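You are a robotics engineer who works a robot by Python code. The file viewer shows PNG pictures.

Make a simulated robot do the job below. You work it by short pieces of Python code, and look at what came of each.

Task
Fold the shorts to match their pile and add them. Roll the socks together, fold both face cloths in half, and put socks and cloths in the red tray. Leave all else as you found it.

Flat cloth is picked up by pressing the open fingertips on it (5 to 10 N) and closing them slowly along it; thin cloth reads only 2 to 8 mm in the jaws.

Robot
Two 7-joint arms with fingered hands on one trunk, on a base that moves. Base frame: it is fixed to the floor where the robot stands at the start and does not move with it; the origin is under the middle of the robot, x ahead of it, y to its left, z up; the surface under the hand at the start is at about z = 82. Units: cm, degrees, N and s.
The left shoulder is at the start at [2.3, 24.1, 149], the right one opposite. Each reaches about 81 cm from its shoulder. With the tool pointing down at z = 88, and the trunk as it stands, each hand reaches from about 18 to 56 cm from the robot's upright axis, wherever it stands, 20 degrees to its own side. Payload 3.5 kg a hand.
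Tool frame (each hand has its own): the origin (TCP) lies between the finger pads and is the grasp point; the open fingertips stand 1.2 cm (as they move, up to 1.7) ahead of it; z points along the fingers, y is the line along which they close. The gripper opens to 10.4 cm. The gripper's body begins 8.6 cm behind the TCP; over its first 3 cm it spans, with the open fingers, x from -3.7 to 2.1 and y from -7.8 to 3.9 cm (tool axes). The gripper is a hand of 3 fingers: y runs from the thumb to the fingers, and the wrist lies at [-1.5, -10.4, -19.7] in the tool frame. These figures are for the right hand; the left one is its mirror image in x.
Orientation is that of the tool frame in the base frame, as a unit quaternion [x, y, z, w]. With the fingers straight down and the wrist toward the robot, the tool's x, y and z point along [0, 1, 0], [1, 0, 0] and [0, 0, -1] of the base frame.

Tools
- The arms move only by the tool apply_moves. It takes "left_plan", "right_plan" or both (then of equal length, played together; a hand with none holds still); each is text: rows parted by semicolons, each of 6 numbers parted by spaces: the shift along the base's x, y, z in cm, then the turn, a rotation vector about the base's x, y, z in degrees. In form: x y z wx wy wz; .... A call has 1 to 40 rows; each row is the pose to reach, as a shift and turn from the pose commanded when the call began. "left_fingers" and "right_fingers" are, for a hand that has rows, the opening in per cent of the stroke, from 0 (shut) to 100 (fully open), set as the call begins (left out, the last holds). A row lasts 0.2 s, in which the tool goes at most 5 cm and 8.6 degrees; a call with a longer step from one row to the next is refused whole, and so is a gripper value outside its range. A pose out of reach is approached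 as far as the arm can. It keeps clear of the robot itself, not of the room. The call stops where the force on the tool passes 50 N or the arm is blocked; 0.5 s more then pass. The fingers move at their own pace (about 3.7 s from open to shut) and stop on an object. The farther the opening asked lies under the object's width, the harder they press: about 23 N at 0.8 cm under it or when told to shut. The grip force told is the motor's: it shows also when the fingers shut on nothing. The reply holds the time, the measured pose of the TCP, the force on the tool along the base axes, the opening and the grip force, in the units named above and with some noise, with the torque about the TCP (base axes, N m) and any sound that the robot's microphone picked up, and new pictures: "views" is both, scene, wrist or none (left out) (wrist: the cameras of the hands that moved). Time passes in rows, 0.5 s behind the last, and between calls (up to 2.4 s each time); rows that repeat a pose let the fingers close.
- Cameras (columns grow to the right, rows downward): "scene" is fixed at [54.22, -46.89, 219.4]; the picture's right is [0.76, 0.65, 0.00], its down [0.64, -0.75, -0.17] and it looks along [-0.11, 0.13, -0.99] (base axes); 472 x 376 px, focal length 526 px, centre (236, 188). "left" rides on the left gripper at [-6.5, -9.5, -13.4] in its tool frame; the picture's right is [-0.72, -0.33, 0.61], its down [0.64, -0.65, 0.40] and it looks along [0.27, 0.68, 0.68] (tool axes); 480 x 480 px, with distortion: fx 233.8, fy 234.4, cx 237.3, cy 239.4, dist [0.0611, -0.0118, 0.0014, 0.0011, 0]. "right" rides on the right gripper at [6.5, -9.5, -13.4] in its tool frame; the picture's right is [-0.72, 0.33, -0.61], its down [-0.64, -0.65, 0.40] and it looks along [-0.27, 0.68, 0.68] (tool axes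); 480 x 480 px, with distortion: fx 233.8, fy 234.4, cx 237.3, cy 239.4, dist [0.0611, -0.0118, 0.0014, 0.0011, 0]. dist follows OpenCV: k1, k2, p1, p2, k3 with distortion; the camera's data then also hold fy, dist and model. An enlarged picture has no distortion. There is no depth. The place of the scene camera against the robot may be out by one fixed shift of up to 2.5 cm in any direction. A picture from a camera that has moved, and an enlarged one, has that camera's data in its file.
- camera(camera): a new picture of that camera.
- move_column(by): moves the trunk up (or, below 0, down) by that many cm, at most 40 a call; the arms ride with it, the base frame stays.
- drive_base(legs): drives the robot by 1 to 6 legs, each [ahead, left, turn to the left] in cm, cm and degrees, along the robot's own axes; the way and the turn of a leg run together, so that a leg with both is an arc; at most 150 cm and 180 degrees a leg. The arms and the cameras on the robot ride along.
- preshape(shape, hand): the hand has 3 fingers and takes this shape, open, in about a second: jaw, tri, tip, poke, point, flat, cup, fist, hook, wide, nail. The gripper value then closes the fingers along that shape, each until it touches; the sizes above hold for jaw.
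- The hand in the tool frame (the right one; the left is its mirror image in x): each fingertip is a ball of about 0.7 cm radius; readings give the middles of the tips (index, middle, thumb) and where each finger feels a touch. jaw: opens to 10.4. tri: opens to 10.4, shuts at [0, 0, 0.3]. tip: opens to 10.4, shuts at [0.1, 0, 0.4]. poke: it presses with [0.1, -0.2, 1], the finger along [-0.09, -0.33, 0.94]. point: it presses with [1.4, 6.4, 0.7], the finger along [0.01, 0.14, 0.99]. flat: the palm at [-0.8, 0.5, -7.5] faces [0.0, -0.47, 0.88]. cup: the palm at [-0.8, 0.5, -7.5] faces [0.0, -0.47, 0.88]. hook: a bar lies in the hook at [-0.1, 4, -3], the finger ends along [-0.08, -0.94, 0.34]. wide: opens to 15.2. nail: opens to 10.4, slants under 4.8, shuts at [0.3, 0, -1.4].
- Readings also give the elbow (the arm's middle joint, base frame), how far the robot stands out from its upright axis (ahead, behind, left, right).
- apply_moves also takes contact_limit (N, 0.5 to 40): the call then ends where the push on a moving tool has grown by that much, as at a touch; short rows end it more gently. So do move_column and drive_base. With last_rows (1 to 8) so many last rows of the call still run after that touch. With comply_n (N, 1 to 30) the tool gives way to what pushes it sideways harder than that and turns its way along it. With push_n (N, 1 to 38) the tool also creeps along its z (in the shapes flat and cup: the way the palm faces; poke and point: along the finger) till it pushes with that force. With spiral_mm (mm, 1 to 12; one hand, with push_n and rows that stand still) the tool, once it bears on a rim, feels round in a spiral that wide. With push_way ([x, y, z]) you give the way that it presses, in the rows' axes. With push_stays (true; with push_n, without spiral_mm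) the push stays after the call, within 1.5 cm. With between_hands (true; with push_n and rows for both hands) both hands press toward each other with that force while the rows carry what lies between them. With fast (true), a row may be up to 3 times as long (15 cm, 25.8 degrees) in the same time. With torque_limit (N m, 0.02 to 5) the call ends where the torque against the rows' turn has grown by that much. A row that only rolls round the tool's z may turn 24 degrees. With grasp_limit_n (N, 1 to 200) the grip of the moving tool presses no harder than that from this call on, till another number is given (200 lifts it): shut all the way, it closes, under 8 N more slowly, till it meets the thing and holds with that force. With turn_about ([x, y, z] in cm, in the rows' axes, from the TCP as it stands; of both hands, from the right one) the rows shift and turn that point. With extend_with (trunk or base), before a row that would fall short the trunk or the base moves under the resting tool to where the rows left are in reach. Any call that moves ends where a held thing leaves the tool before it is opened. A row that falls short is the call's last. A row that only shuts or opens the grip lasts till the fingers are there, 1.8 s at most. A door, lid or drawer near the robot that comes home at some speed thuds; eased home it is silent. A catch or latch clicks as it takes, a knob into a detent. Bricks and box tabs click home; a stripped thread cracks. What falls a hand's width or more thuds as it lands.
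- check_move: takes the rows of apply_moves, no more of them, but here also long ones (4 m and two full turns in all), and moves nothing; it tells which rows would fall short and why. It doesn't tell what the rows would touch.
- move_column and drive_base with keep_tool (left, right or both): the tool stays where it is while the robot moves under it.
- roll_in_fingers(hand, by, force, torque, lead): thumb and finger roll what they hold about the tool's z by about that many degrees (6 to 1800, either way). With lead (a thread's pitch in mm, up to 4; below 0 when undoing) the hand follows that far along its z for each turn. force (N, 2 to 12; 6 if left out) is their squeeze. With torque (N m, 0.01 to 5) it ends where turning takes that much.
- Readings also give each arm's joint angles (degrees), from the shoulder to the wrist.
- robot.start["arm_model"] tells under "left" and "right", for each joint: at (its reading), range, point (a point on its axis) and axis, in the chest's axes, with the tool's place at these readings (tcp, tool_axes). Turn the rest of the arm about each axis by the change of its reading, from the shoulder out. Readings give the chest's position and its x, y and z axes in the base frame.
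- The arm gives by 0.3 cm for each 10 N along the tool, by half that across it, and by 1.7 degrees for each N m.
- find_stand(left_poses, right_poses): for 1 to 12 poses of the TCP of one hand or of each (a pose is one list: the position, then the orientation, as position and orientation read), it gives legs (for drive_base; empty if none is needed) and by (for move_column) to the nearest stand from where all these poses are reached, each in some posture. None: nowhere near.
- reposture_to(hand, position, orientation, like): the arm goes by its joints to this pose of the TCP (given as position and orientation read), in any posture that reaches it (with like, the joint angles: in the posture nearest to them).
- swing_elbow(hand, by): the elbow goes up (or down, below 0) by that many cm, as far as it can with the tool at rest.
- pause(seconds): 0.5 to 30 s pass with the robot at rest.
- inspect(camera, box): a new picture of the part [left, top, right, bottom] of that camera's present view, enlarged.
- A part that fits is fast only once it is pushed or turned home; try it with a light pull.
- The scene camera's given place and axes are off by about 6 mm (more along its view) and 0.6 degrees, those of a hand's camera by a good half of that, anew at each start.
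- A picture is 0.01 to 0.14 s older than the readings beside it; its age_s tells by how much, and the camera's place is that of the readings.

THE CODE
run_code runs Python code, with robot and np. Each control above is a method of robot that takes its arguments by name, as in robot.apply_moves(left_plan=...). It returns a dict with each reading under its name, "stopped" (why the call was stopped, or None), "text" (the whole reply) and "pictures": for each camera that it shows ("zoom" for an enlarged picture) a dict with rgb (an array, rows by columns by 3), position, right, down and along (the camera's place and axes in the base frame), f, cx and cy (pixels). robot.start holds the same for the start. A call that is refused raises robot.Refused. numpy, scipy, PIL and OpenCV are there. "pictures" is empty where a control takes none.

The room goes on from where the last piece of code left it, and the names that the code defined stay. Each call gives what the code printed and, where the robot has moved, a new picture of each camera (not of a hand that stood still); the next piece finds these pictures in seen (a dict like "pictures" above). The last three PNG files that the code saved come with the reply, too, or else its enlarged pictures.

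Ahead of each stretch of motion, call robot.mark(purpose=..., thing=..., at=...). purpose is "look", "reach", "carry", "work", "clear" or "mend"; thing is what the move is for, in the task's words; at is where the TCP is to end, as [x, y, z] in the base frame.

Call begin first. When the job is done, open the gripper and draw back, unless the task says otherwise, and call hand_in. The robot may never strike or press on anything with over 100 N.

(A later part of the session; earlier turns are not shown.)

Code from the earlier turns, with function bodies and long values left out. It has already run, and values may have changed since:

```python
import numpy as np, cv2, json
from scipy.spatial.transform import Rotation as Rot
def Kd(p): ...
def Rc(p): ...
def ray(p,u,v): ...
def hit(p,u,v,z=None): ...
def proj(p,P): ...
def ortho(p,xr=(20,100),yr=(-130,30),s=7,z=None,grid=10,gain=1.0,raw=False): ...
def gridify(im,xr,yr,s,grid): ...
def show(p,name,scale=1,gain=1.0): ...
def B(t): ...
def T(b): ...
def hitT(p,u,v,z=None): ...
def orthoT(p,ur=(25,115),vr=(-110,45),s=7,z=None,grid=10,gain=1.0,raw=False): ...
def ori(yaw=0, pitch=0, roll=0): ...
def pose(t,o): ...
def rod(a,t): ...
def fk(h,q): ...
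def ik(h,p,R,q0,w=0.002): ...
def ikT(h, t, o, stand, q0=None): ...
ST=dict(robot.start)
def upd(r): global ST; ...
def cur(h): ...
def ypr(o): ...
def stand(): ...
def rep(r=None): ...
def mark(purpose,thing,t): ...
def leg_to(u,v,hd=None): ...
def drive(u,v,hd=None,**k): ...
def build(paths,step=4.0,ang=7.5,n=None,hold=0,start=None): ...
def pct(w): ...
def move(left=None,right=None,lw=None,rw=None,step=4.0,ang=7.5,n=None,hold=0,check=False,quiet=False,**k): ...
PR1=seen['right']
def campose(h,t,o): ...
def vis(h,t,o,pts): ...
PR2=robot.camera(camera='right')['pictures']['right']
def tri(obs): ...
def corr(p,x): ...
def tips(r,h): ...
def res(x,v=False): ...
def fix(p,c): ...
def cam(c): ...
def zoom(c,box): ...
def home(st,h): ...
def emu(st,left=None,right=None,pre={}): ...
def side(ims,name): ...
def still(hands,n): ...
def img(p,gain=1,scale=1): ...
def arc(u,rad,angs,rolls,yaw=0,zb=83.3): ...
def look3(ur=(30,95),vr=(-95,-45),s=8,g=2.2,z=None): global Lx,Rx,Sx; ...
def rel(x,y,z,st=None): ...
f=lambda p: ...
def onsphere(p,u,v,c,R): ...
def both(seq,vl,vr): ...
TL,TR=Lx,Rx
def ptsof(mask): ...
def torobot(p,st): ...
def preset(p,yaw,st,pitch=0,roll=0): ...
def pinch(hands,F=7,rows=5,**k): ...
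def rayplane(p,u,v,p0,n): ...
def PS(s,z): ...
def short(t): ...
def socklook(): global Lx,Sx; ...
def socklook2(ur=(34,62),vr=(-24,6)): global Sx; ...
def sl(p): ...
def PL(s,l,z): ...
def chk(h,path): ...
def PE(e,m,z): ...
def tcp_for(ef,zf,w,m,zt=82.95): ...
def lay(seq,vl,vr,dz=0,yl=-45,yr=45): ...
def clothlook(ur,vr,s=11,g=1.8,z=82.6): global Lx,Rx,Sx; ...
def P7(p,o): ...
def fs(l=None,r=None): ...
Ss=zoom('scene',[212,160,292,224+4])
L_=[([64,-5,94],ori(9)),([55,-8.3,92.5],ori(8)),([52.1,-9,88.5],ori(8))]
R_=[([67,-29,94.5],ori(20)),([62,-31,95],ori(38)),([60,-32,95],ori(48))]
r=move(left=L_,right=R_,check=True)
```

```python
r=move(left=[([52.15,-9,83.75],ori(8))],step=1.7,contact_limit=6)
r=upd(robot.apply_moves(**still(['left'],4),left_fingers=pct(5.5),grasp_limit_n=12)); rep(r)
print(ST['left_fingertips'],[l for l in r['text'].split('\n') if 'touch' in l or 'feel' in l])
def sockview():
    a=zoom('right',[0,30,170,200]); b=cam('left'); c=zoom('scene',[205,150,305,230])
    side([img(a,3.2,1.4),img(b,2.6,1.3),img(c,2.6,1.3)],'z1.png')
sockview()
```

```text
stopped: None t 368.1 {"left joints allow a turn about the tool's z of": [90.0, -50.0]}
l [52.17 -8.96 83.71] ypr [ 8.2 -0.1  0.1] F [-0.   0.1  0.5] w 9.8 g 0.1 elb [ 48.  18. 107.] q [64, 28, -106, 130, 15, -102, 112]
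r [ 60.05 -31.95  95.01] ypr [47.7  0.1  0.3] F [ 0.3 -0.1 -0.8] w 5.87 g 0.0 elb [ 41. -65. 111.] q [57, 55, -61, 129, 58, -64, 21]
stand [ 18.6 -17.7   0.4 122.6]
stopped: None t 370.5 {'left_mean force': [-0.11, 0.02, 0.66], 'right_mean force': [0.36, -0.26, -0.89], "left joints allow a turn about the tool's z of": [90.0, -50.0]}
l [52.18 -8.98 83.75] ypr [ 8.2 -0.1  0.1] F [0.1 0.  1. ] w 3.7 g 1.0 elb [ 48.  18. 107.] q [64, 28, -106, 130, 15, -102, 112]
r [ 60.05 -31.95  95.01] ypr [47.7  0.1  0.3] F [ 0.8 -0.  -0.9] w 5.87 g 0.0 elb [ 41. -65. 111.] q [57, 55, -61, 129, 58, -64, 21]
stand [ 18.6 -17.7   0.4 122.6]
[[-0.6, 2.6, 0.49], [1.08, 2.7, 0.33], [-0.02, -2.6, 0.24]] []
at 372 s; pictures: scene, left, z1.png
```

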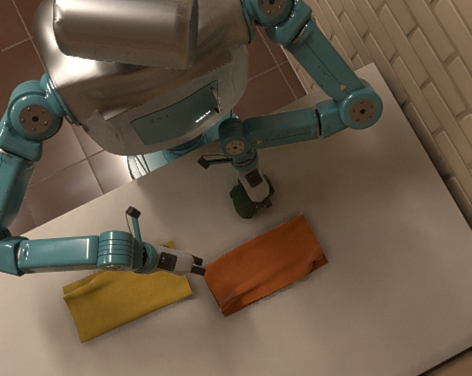

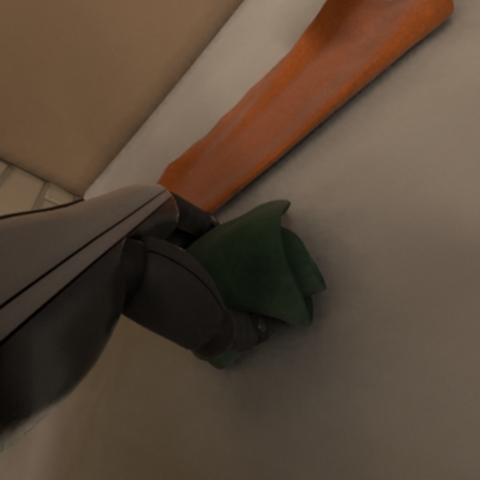

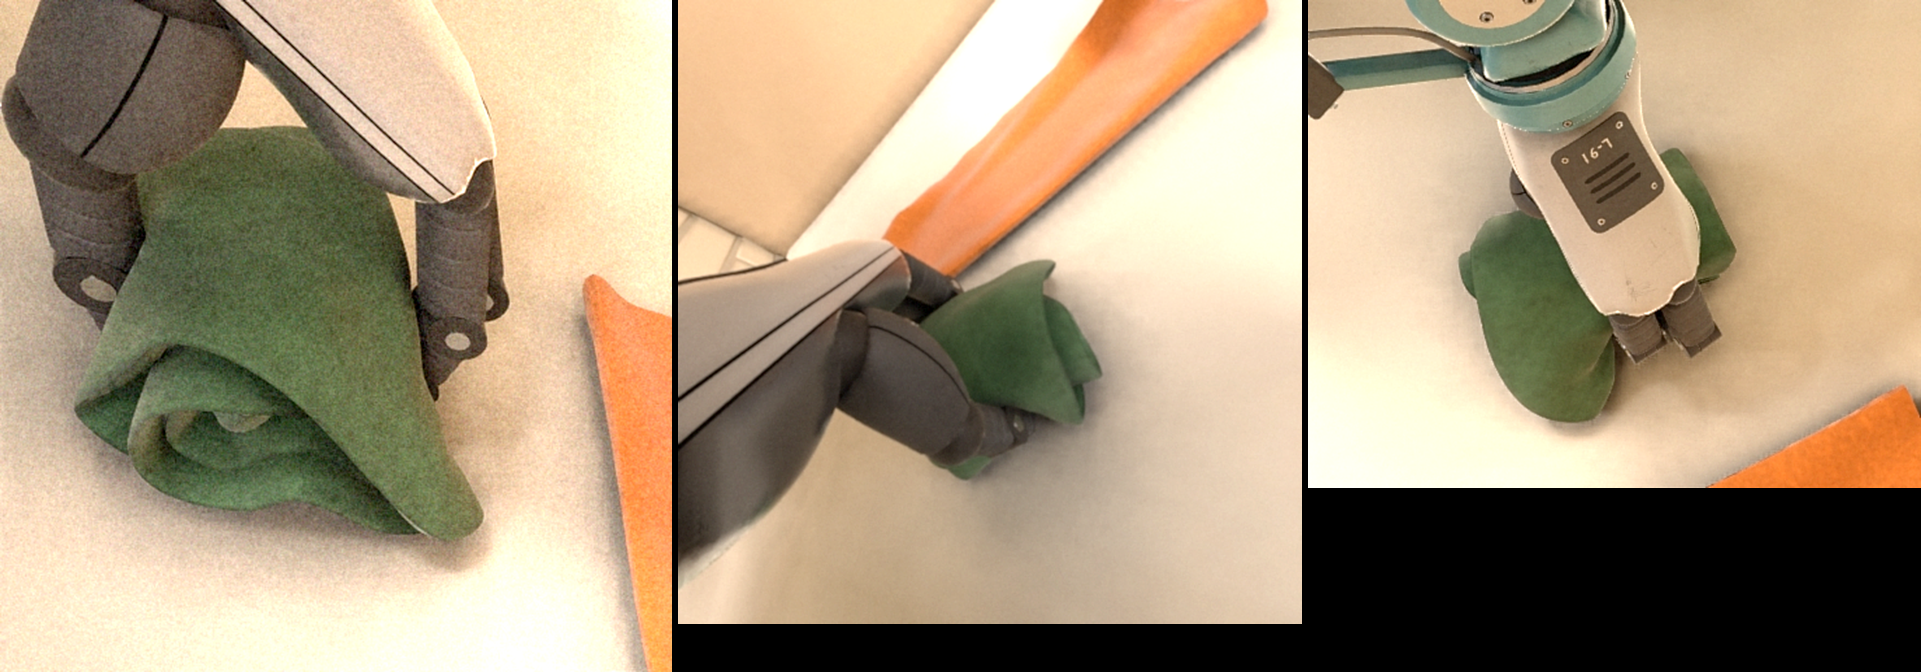

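```python
r=upd(robot.apply_moves(**still(['left'],3),left_fingers=pct(2.6))); rep(r); print(ST['left_fingertips'])
mark('carry','socks',[97,-104,85])
move(left=[([52.3,-9,86],ori(8)),([54,-9,90],ori(8))],step=1.5)
sockview()
```

```text
stopped: None t 373.2 {'left_mean force': [-0.14, -0.06, 1.19], 'right_mean force': [0.36, -0.24, -0.92], "left joints allow a turn about the tool's z of": [90.0, -50.0]}
l [52.17 -8.99 83.78] ypr [ 8.2 -0.1  0.1] F [-0.  -0.2  2. ] w 2.28 g 3.6 elb [ 48.  18. 107.] q [64, 28, -105, 130, 15, -103, 112]
r [ 60.05 -31.95  95.01] ypr [47.7  0.1  0.3] F [ 0.4 -0.  -0.9] w 5.87 g 0.1 elb [ 41. -65. 111.] q [57, 55, -61, 129, 58, -64, 21]
stand [ 18.6 -17.7   0.4 122.6]
[[-0.6, 1.93, 0.39], [1.1, 1.79, 0.31], [0.01, -1.41, 0.25]]
stopped: None t 375.2 {"left joints allow a turn about the tool's z of": [90.0, -50.0]}
l [53.98 -8.97 90.02] ypr [ 8.2 -0.1  0.1] F [-0.2 -0.1 -0.7] w 2.11 g 0.6 elb [ 49.  18. 110.] q [70, 28, -97, 135, 26, -107, 109]
r [ 60.06 -31.94  95.01] ypr [47.7  0.1  0.3] F [ 0.4 -0.2 -0.9] w 5.87 g 0.0 elb [ 41. -65. 111.] q [57, 55, -61, 129, 58, -64, 21]
stand [ 18.6 -17.7   0.4 122.6]
at 376 s; pictures: scene, left, z1.png
```

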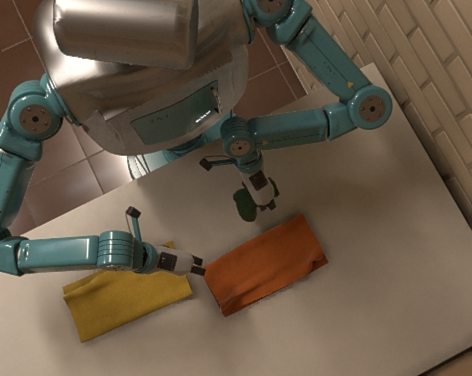

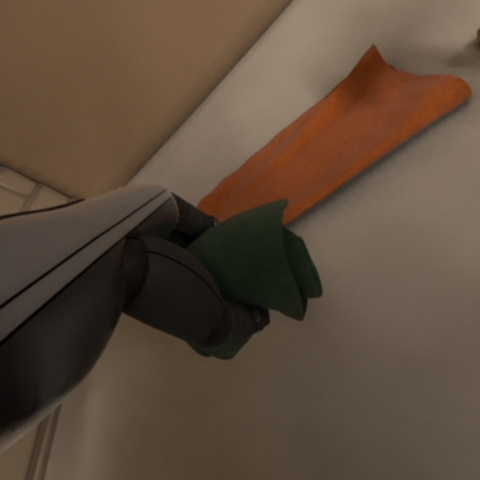

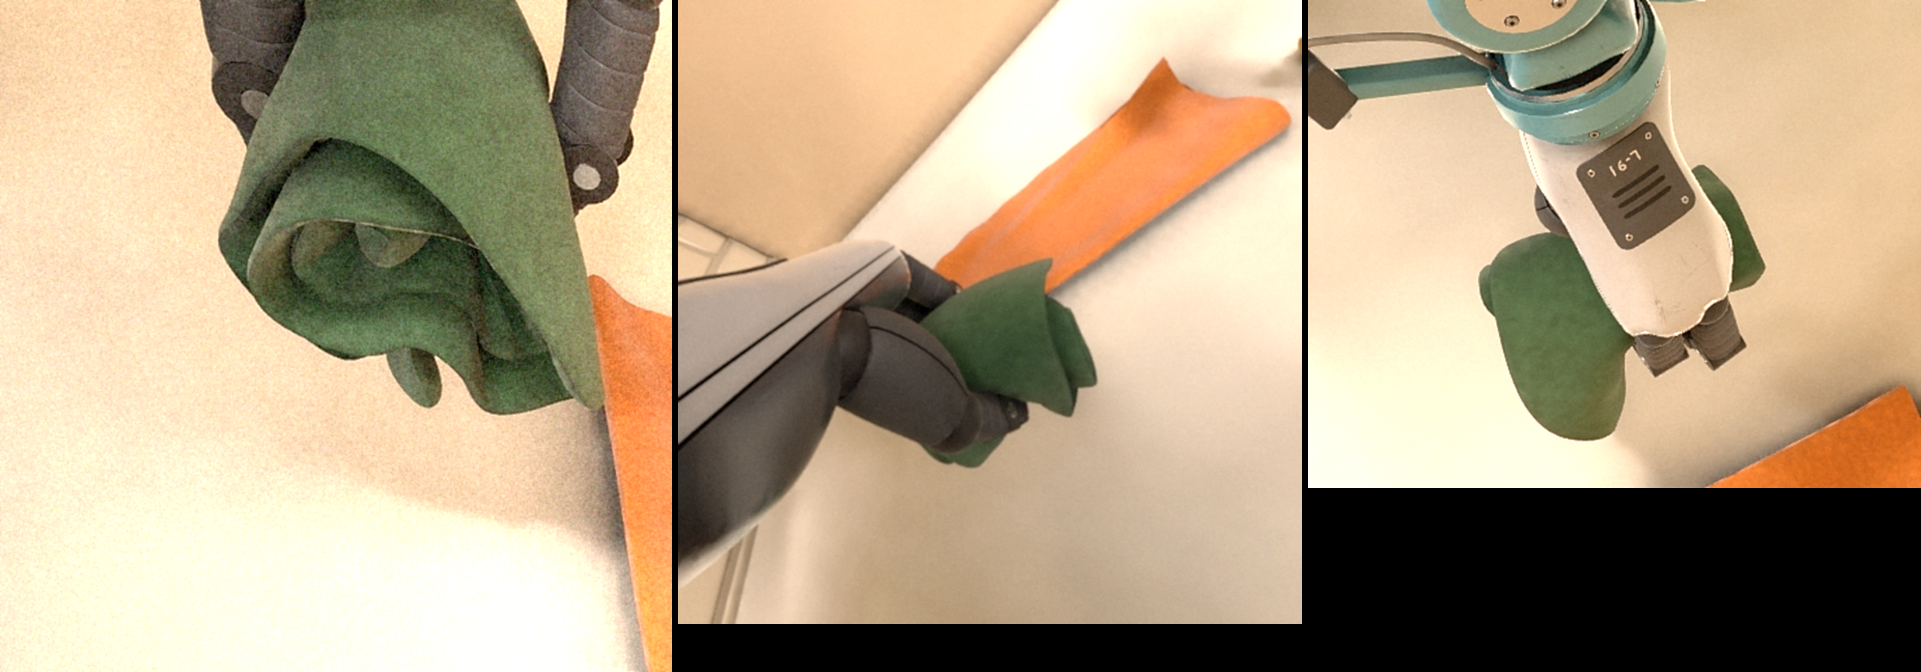

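```python
pics={k:v for k,v in globals().items() if isinstance(v,dict) and 'rgb' in v}
for k,v in pics.items(): print(k,v['rgb'].shape,T(v['position']).round(0),T(v['along']).round(2),round(float(v['f'])))
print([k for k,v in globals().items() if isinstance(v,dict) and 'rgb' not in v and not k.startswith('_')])
print(robot.start['pictures'].keys() if 'pictures' in robot.start else None)
```

```text
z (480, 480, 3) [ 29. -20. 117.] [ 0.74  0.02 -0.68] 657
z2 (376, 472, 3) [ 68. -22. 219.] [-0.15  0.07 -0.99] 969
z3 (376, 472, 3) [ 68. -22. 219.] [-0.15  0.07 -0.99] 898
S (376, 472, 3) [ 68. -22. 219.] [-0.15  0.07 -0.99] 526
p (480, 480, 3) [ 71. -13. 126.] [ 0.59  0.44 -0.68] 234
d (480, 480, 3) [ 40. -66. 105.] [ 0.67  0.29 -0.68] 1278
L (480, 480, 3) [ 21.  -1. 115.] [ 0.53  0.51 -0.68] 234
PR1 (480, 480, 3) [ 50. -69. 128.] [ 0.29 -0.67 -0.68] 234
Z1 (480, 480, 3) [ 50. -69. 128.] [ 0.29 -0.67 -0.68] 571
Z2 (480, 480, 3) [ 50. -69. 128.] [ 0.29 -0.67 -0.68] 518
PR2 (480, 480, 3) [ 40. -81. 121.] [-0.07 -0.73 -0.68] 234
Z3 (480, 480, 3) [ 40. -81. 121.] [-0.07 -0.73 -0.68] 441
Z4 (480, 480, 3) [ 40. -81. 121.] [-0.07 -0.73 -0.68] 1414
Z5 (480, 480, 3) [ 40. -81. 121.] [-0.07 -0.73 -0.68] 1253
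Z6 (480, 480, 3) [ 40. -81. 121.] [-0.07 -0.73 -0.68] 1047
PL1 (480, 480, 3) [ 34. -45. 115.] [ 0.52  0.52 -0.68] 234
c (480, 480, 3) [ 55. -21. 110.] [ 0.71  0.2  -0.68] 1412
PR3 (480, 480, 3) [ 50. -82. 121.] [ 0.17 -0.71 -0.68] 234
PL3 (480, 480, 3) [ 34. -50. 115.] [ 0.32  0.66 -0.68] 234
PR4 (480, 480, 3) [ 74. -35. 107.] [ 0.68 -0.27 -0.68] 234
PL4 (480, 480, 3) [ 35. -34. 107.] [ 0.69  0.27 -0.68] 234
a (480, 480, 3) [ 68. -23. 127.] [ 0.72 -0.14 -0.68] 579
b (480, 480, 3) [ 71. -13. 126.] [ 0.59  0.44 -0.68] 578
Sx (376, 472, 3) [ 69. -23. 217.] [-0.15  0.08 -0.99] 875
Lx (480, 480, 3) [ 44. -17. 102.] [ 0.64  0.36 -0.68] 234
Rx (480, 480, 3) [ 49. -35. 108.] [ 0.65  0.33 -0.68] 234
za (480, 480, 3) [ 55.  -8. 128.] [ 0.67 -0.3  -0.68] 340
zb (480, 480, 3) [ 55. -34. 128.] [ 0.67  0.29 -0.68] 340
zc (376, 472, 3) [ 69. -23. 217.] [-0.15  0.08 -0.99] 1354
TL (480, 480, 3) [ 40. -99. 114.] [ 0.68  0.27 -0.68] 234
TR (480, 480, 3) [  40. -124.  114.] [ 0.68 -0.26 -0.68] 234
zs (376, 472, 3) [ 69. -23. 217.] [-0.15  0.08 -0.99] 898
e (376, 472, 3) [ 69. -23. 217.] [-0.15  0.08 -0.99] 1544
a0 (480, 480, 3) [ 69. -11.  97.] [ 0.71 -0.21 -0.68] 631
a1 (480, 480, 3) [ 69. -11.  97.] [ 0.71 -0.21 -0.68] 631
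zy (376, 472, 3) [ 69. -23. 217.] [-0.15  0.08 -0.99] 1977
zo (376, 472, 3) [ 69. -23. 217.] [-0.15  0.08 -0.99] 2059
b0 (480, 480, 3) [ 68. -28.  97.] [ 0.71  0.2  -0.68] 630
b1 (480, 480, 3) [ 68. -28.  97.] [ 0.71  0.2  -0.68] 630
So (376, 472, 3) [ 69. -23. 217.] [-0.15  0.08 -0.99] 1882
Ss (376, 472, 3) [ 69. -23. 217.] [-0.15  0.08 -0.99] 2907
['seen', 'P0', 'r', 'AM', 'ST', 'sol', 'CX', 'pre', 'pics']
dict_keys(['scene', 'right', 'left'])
at 376 s; pictures: none, as the robot has not moved
```

```python
side([img(PR1,1.8,1.3),img(PR2,1.8,1.3),img(TR,1.8,1.3)],'z1.png')
side([orthoT(PR1,ur=(10,115),vr=(-185,-80),s=6,gain=1.8,grid=10,z=82.3),orthoT(PR2,ur=(10,115),vr=(-185,-80),s=6,gain=1.8,grid=10,z=82.3),orthoT(TR,ur=(10,115),vr=(-185,-80),s=6,gain=1.8,grid=10,z=82.3)],'z2.png')
```

```text
at 376 s; pictures: z1.png, z2.png
```

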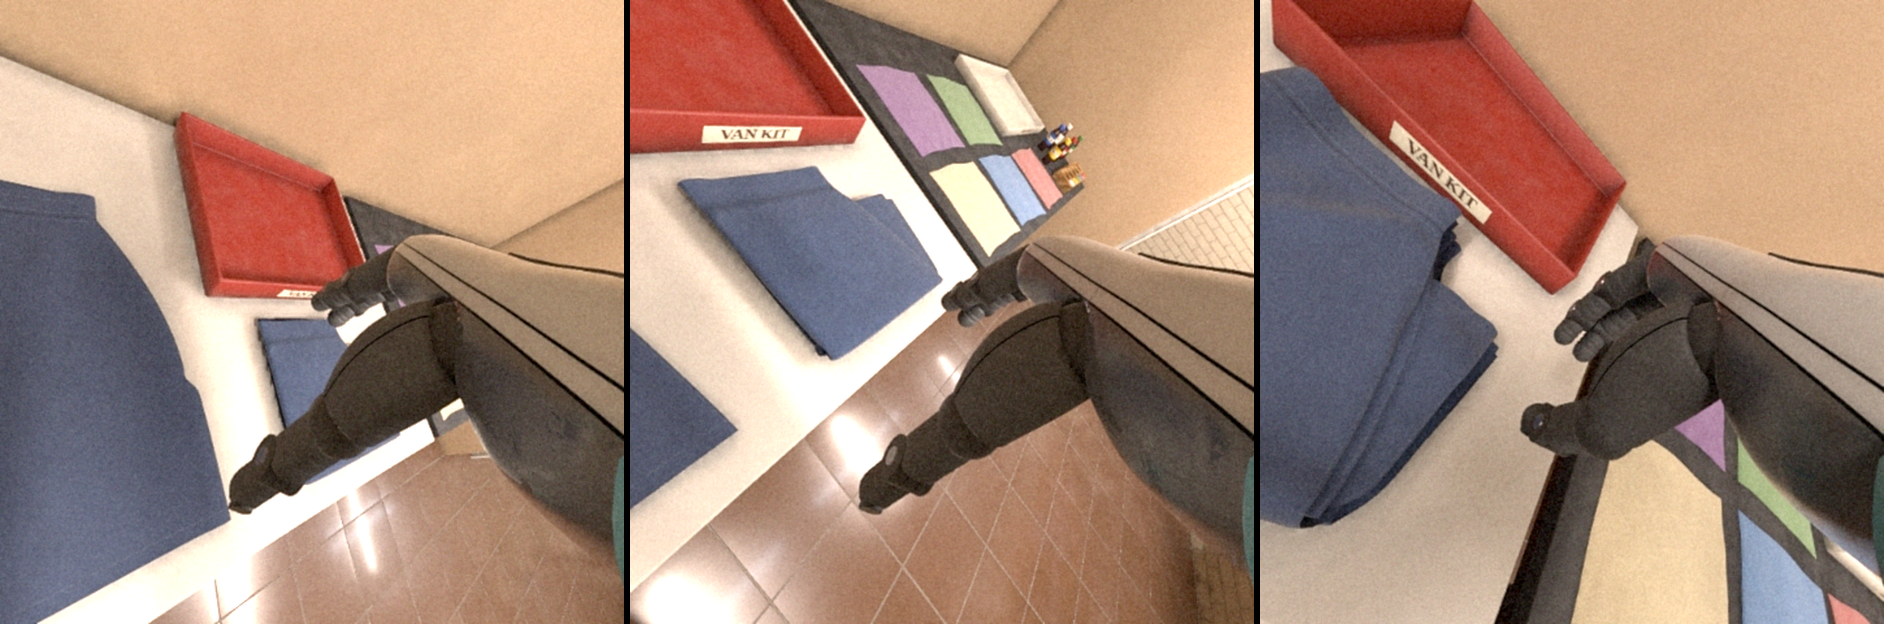

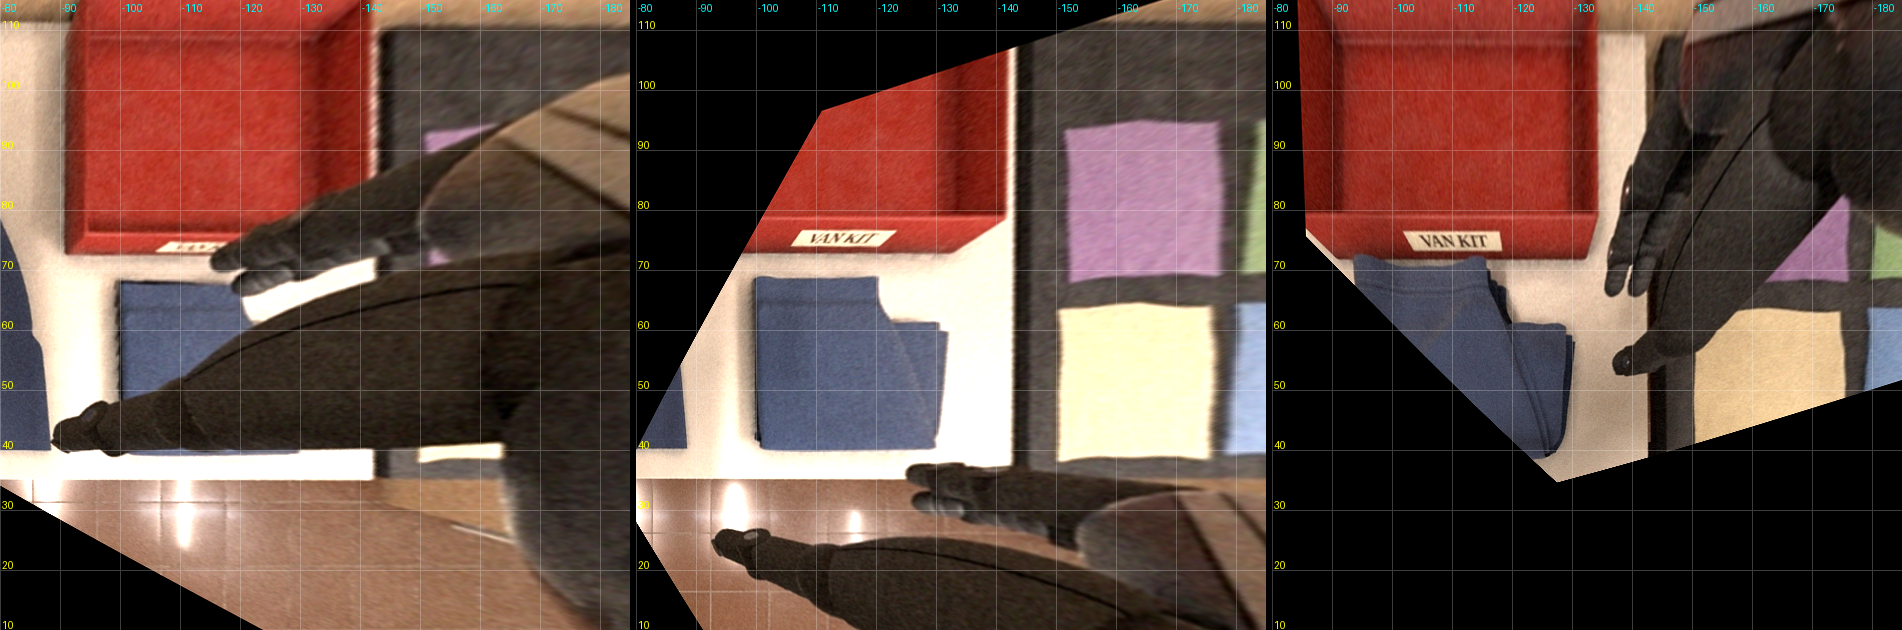

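```python
for st in [(19,-100,-35,122.6),(19,-100,-42,122.6),(19,-105,-38,122.6),(19,-110,-35,122.6),(19,-112,-30,122.6)]:
    out=[]
    for tgt,yw,pit in (([99,-104,84],-8,0),([99,-104,84],-8,8),([99,-100,84],-8,6),([98,-106,84],-8,6)):
        t=emu(st,left=[(rel(45,12,97,st),ori(st[2]+8)),([80,tgt[1]-3,96],ori(yw,pit)),(tgt,ori(yw,pit))])
        out.append(short(t))
    print(st,out)
```

```text
(19, -100, -35, 122.6) ['ok', 'ok', 'ok', 'ok']
(19, -100, -42, 122.6) ['ok', 'ok', 'ok', 'ok']
(19, -105, -38, 122.6) ['ok', 'ok', 'ok', 'ok']
(19, -110, -35, 122.6) ['ok', 'ok', 'ok', 'ok']
(19, -112, -30, 122.6) ['ok', 'ok', 'ok', 'ok']
at 376 s; pictures: scene
```

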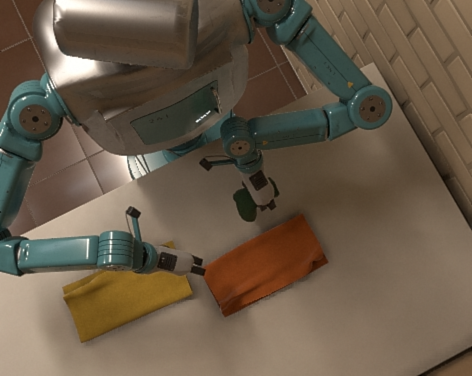

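```python
st=(18.5,-100,-38,122.6)
print([short(emu(st,left=[(rel(45,12,97,st),ori(st[2]+8)),([80,-107,96],ori(-8)),([u,-104,84],ori(-8))])) for u in (99,100.5,102,104)])
def legs_via(pts):
    su,sv,sh,_=stand(); out=[]
    for u,v,hd in pts:
        th=np.radians(hd-sh); d=Rot.from_euler('z',-sh,degrees=True).apply([u-su,v-sv,0])[:2]
        if abs(th)>1e-4: d=np.linalg.solve(np.array([[np.sin(th),-(1-np.cos(th))],[1-np.cos(th),np.sin(th)]])/th,d)
        out.append([round(float(d[0]),2),round(float(d[1]),2),round(float(hd-sh),2)]); su,sv,sh=u,v,hd
    return out
L_=[([58,-6,94.5],ori(10)),([65,1,98],ori(14))]
r=move(left=L_,check=True)
if 'every row' in r['text']:
    mark('carry','socks',[99,-104,84.5])
    move(left=L_,step=3.5)
    sockview()
    print(legs_via([(16.5,-70,-8),(18.5,-100,-38)]))
```

```text
['ok', 'ok', 'r3:the arm i:1.0/0.0', 'r3:the arm i:3.0/0.0']
rows 5 every row is in reach
left fingertips at the last pose, as now bent (base frame): [[62.2, -25.0, 97.6], [62.3, -23.3, 97.6], [58.5, -23.9, 97.7]]
stopped: None t 377.3 {"left joints allow a turn about the tool's z of": [240.0, -90.0]}
l [65.04  1.02 98.02] ypr [13.6 -0.3 -0.3] F [-0.2 -0.1 -0.2] w 2.11 g 0.6 elb [ 46.  27. 117.] q [82, 48, -83, 127, 43, -93, 90]
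r [ 60.05 -31.95  95.  ] ypr [47.7  0.1  0.3] F [ 0.8 -0.  -0.7] w 5.87 g 0.0 elb [ 41. -65. 111.] q [57, 55, -61, 129, 58, -64, 21]
stand [ 18.6 -17.7   0.4 122.6]
[[1.4, -52.41, -8.4], [13.72, -27.14, -30.0]]
at 378 s; pictures: scene, left, z1.png
```

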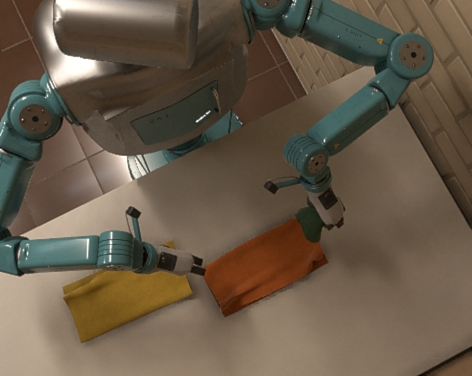

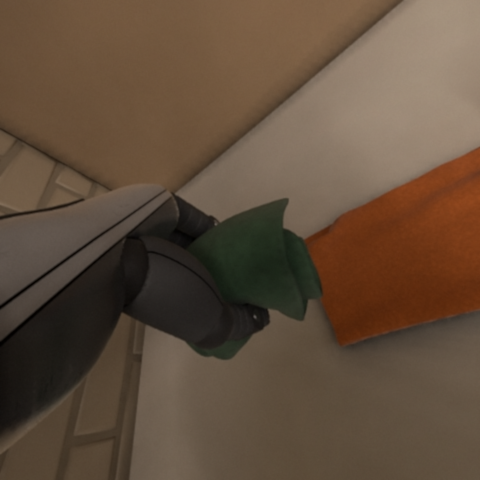

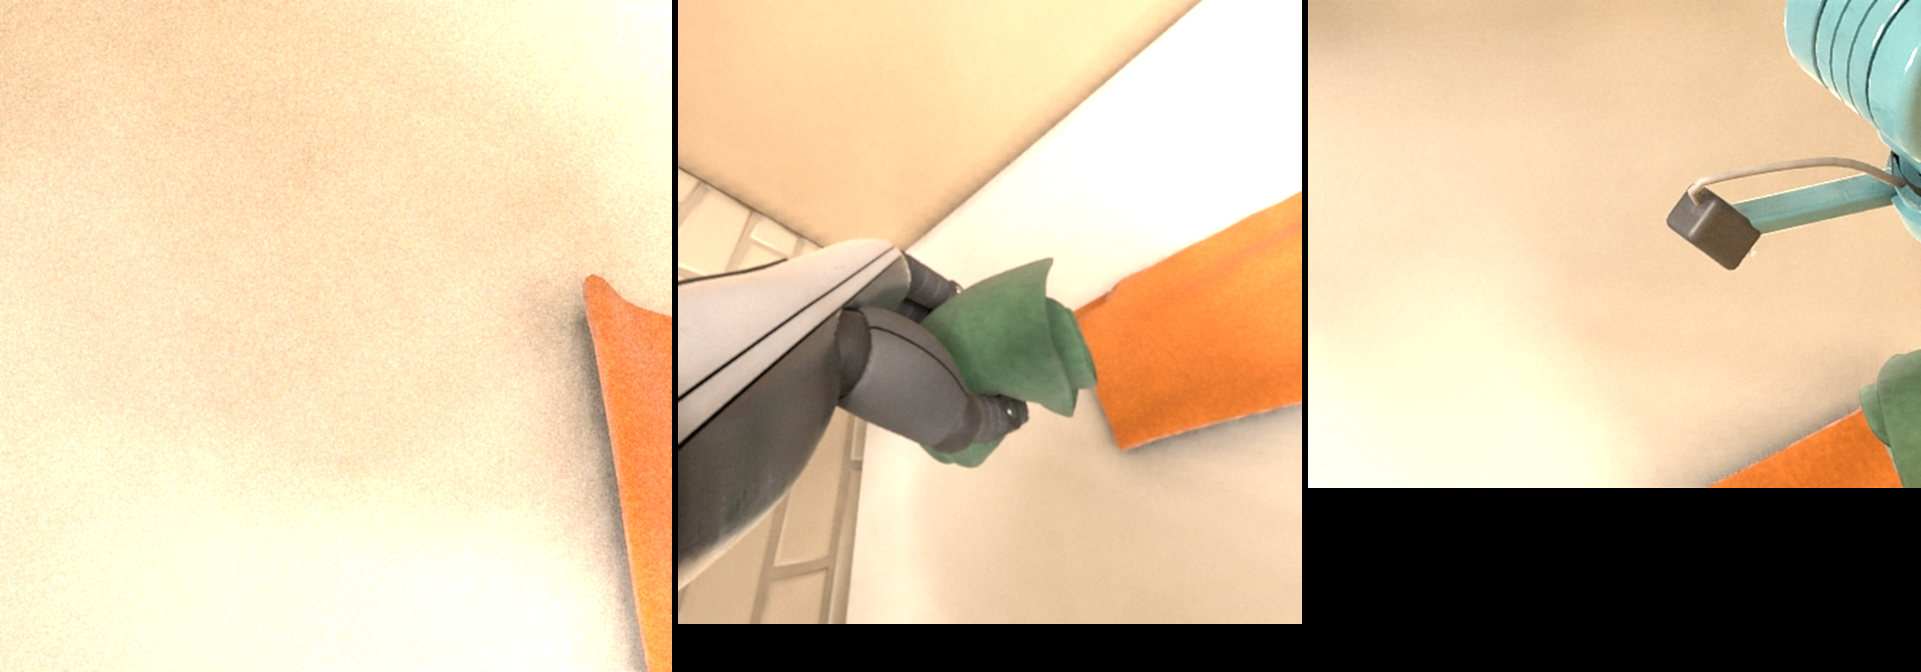

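```python
r=upd(robot.drive_base(legs=legs_via([(16.5,-70,-8),(18.5,-100,-38)]))); rep(r)
Lx=cam('left');Rx=cam('right')
side([img(Lx,2,1.3),img(Rx,2,1.3)],'z1.png')
side([orthoT(Lx,ur=(65,115),vr=(-140,-85),s=11,gain=2,grid=5,z=87.8),orthoT(Rx,ur=(30,115),vr=(-140,-85),s=8,gain=2,grid=5,z=87.8)],'z2.png')
```

```text
stopped: None t 397.6 {}
l [  66.49 -114.61   97.96] ypr [-24.2  -0.1  -0.3] F [-0.1  0.1 -0.4] w 2.11 g 0.3 elb [ 68. -83. 117.] q [82, 48, -83, 127, 42, -93, 90]
r [  42.3  -137.55   95.  ] ypr [ 9.8 -0.   0.2] F [-0.7  0.  -0.8] w 5.87 g 0.1 elb [   7. -152.  111.] q [57, 55, -61, 129, 58, -64, 21]
stand [  18.3 -100.9  -37.4  122.6]
at 400 s; pictures: scene, right, left, z1.png, z2.png
```

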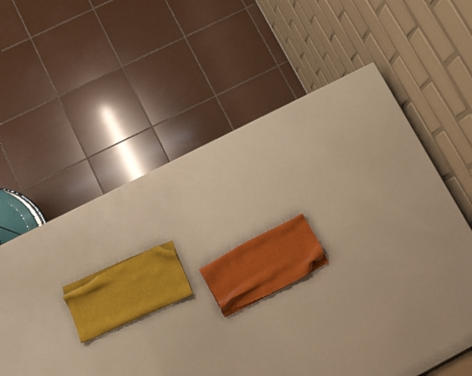

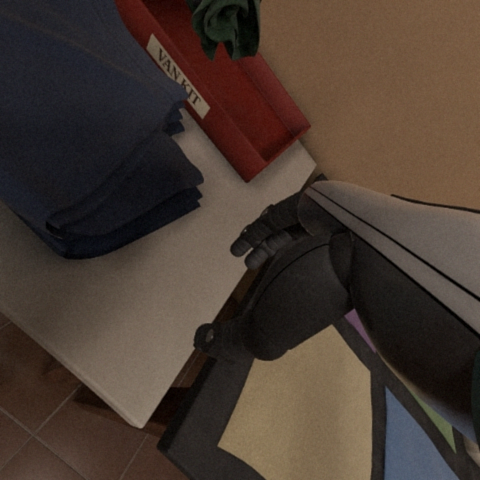

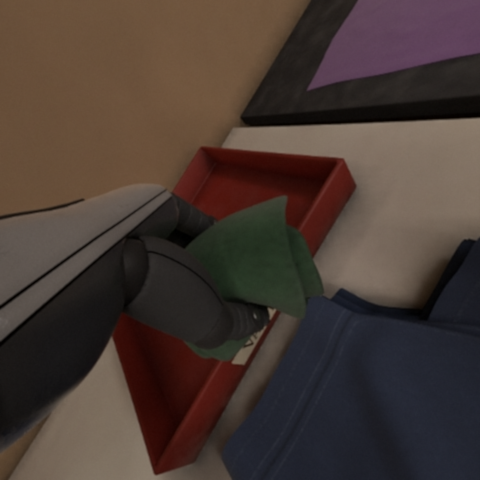

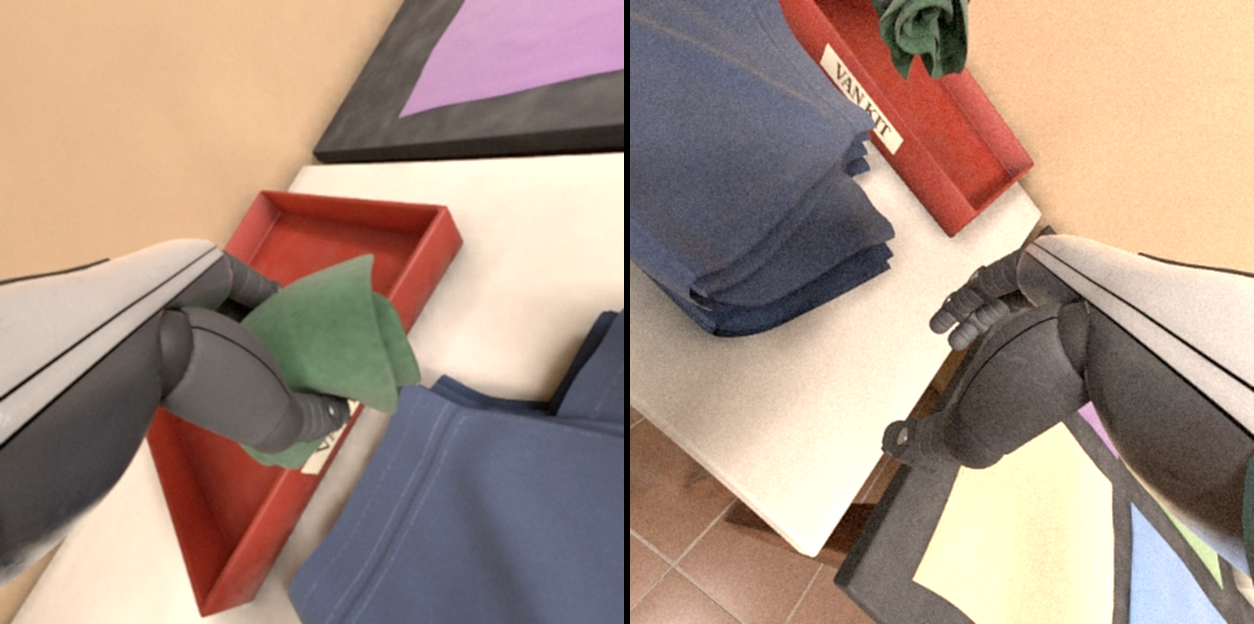

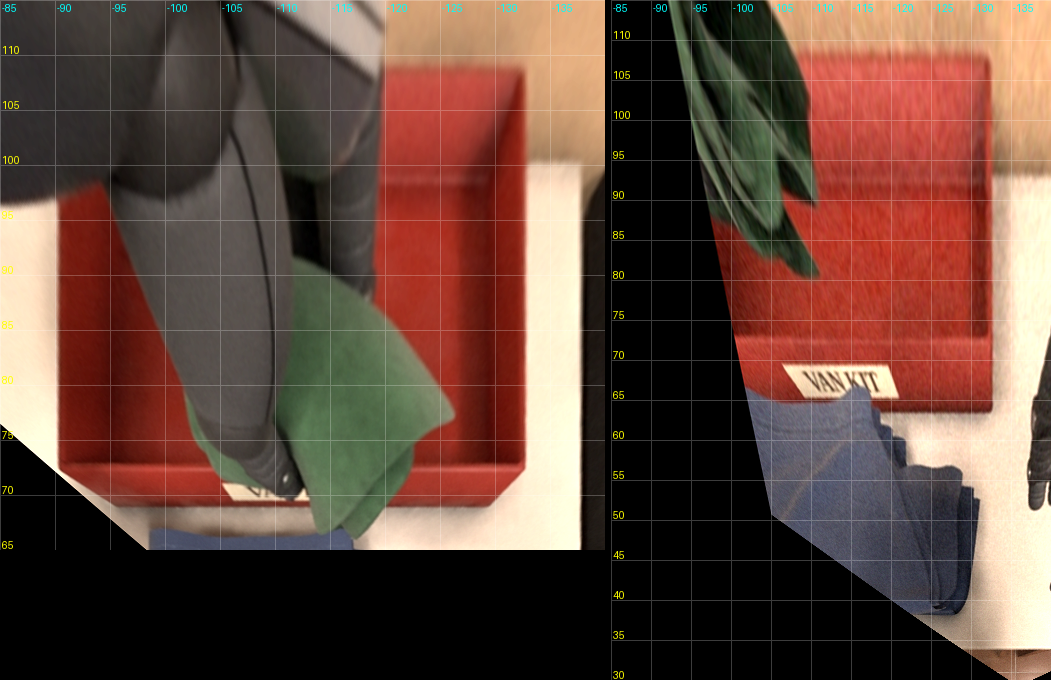

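```python
L_=[([82,-109,97],ori(-12)),([95,-104.5,93],ori(-2)),([99.8,-103.5,88],ori(0)),([99.4,-103.5,86],ori(0))]
r=move(left=L_,check=True)
if 'every row' in r['text']:
    mark('carry','socks',[98.3,-103.5,84.2])
    move(left=L_,step=3.6)
    r=move(left=[([98.3,-103.5,84.1],ori(0))],step=0.8,contact_limit=4)
    Lx=cam('left'); a=zoom('right',[60,0,260,200])
    side([img(Lx,2.4,1.3),img(a,2.6,1.3),orthoT(Lx,ur=(88,112),vr=(-116,-88),s=22,gain=2.4,grid=2,z=87.8)],'z1.png')
```

```text
rows 10 every row is in reach
left fingertips at the last pose, as now bent (base frame): [[53.4, -135.1, 85.6], [53.8, -133.4, 85.6], [50.1, -133.0, 85.7]]
stopped: None t 407.0 {"left joints allow a turn about the tool's z of": [30.0, -20.0]}
l [  99.42 -103.42   86.04] ypr [ 0.  -0.2 -0. ] F [-0.   0.1 -0.3] w 2.11 g 0.8 elb [ 67. -87. 113.] q [75, 39, -80, 43, 51, -50, 56]
r [  42.31 -137.57   95.01] ypr [ 9.8 -0.   0.2] F [-0.3 -0.3  0.1] w 5.87 g 0.0 elb [   7. -152.  111.] q [57, 55, -61, 129, 58, -64, 21]
stand [  18.3 -101.   -37.4  122.5]
stopped: None t 408.9 {"left joints allow a turn about the tool's z of": [30.0, -30.0]}
l [  98.32 -103.51   84.19] ypr [ 0.1 -0.1 -0.1] F [0.8 0.6 1.4] w 2.11 g 0.8 elb [ 67. -86. 113.] q [72, 40, -80, 45, 48, -49, 60]
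r [  42.3  -137.57   95.01] ypr [ 9.8 -0.   0.2] F [-0.3 -0.5  0.1] w 5.87 g 0.2 elb [   7. -152.  111.] q [57, 55, -61, 129, 58, -64, 21]
stand [  18.3 -101.   -37.4  122.5]
at 409 s; pictures: scene, left, z1.png
```

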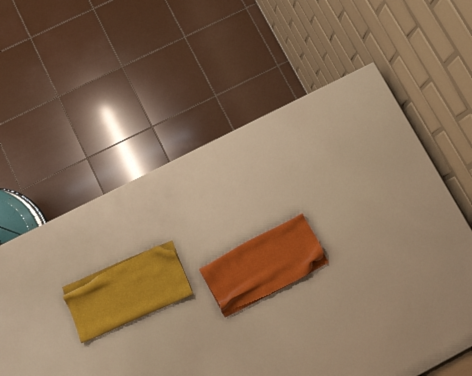

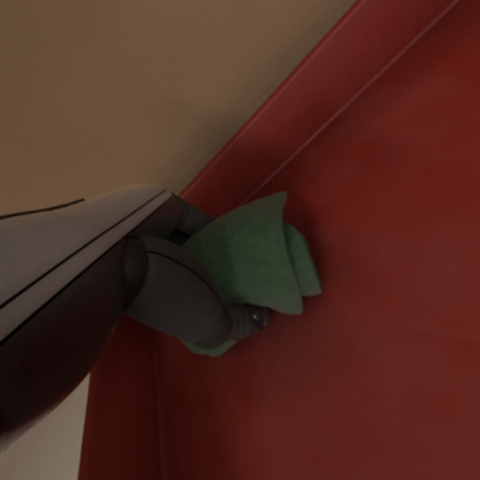

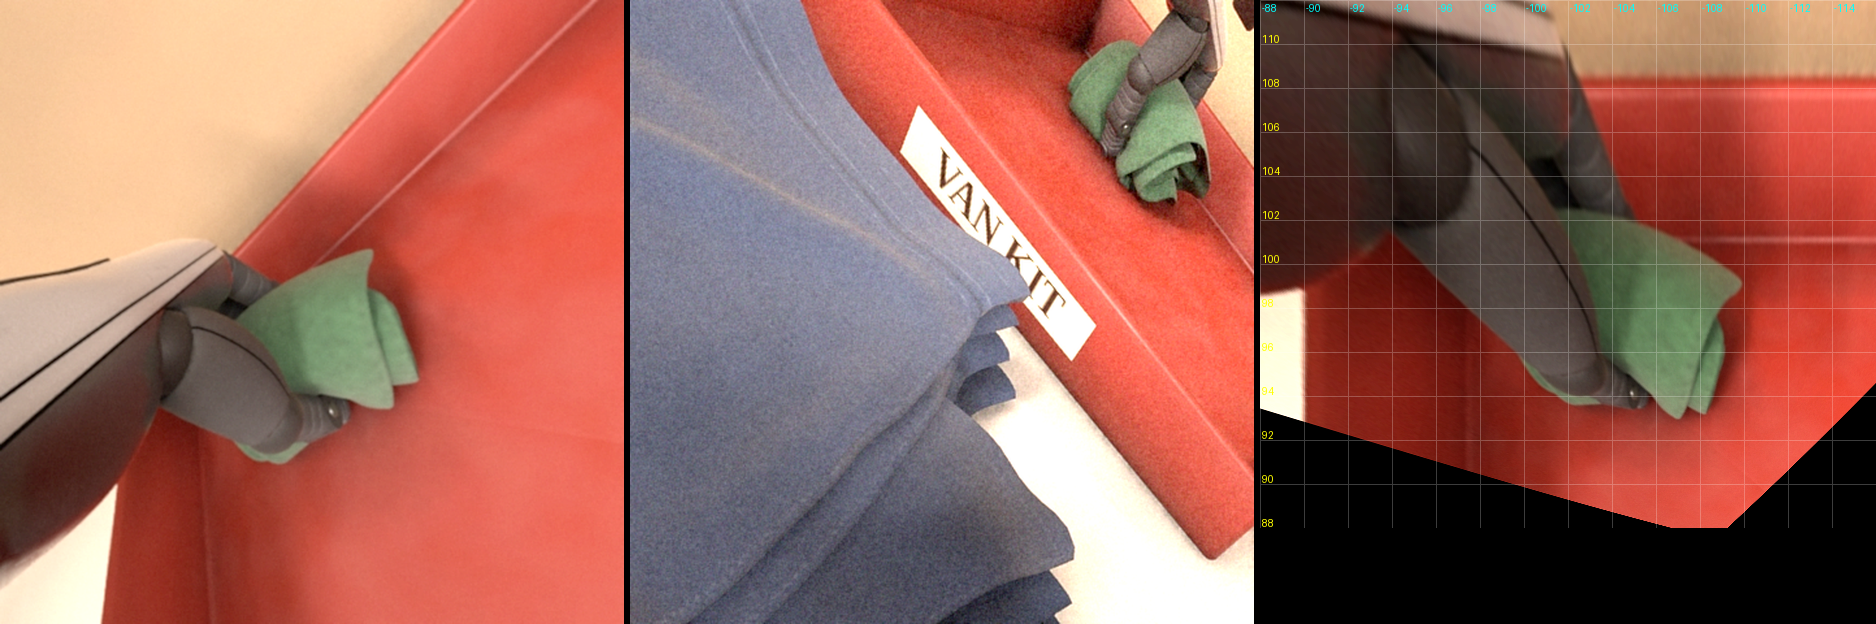

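```python
mark('clear','socks',[92,-104,97])
r=upd(robot.apply_moves(**still(['left'],6),left_fingers=pct(9.2),grasp_limit_n=200)); rep(r)
a=zoom('right',[170,0,270,100]); b=cam('left')
side([img(b,2.4,1.3),img(a,2.8,1.3)],'z1.png')
```

```text
stopped: None t 411.0 {'left_mean force': [0.29, 0.26, 1.07], 'right_mean force': [-0.11, -0.16, -0.4], "left joints allow a turn about the tool's z of": [30.0, -30.0]}
l [  98.31 -103.5    84.15] ypr [ 0.  -0.1 -0.1] F [0.3 0.2 0.7] w 9.31 g 0.0 elb [ 67. -86. 112.] q [72, 40, -80, 46, 48, -49, 60]
r [  42.3  -137.57   95.02] ypr [ 9.8 -0.   0.2] F [-0.  -0.2 -0.6] w 5.87 g 0.0 elb [   7. -152.  111.] q [57, 55, -61, 129, 58, -64, 21]
stand [  18.3 -101.   -37.4  122.5]
at 412 s; pictures: scene, left, z1.png
```

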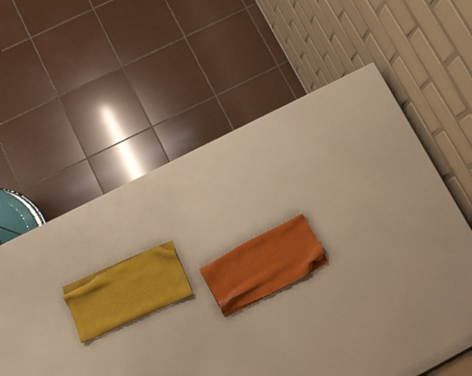

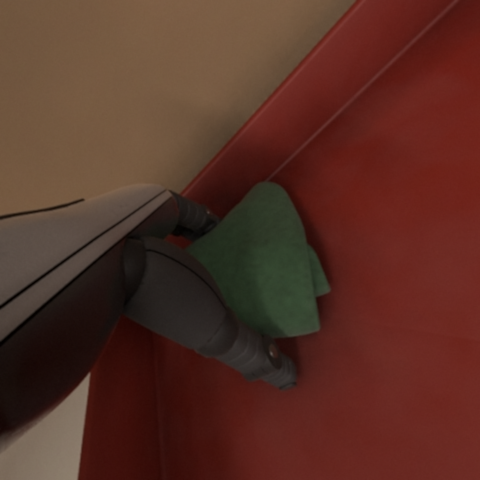

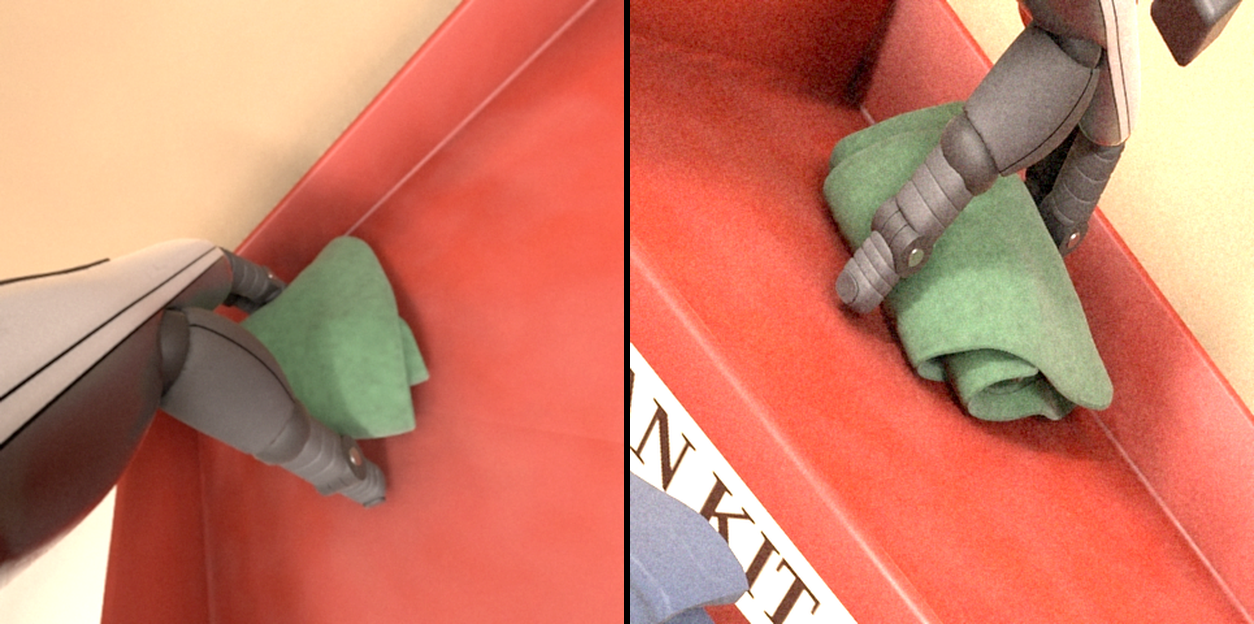

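```python
hd=stand()[2]
mark('clear','socks',[92,-105,96])
L_=[([98.5,-103.5,88],ori(0)),([97.5,-103.7,93],ori(0)),([90,-107,97],ori(-8))]
r=move(left=L_,check=True)
if 'every row' in r['text']:
    move(left=L_,step=2.8)
    Lx=cam('left'); a=zoom('right',[170,0,270,100])
    side([img(Lx,2.4,1.3),img(a,2.8,1.3),orthoT(Lx,ur=(88,112),vr=(-116,-88),s=22,gain=2.4,grid=2,z=85)],'z1.png')
```

```text
rows 5 every row is in reach
left fingertips at the last pose, as now bent (base frame): [[46.1, -136.7, 96.6], [46.9, -135.2, 96.5], [37.1, -130.7, 96.6]]
stopped: None t 414.4 {"left joints allow a turn about the tool's z of": [90.0, -80.0]}
l [  89.97 -106.95   96.97] ypr [-8.   0.3 -0. ] F [ 0.3  0.4 -0.4] w 9.27 g 0.1 elb [ 67. -79. 118.] q [83, 55, -81, 87, 48, -71, 68]
r [  42.31 -137.57   94.98] ypr [ 9.8 -0.   0.2] F [ 0.1 -1.   0.1] w 5.87 g 0.1 elb [   7. -152.  111.] q [57, 55, -61, 129, 58, -64, 21]
stand [  18.3 -101.   -37.4  122.6]
at 414 s; pictures: scene, left, z1.png
```

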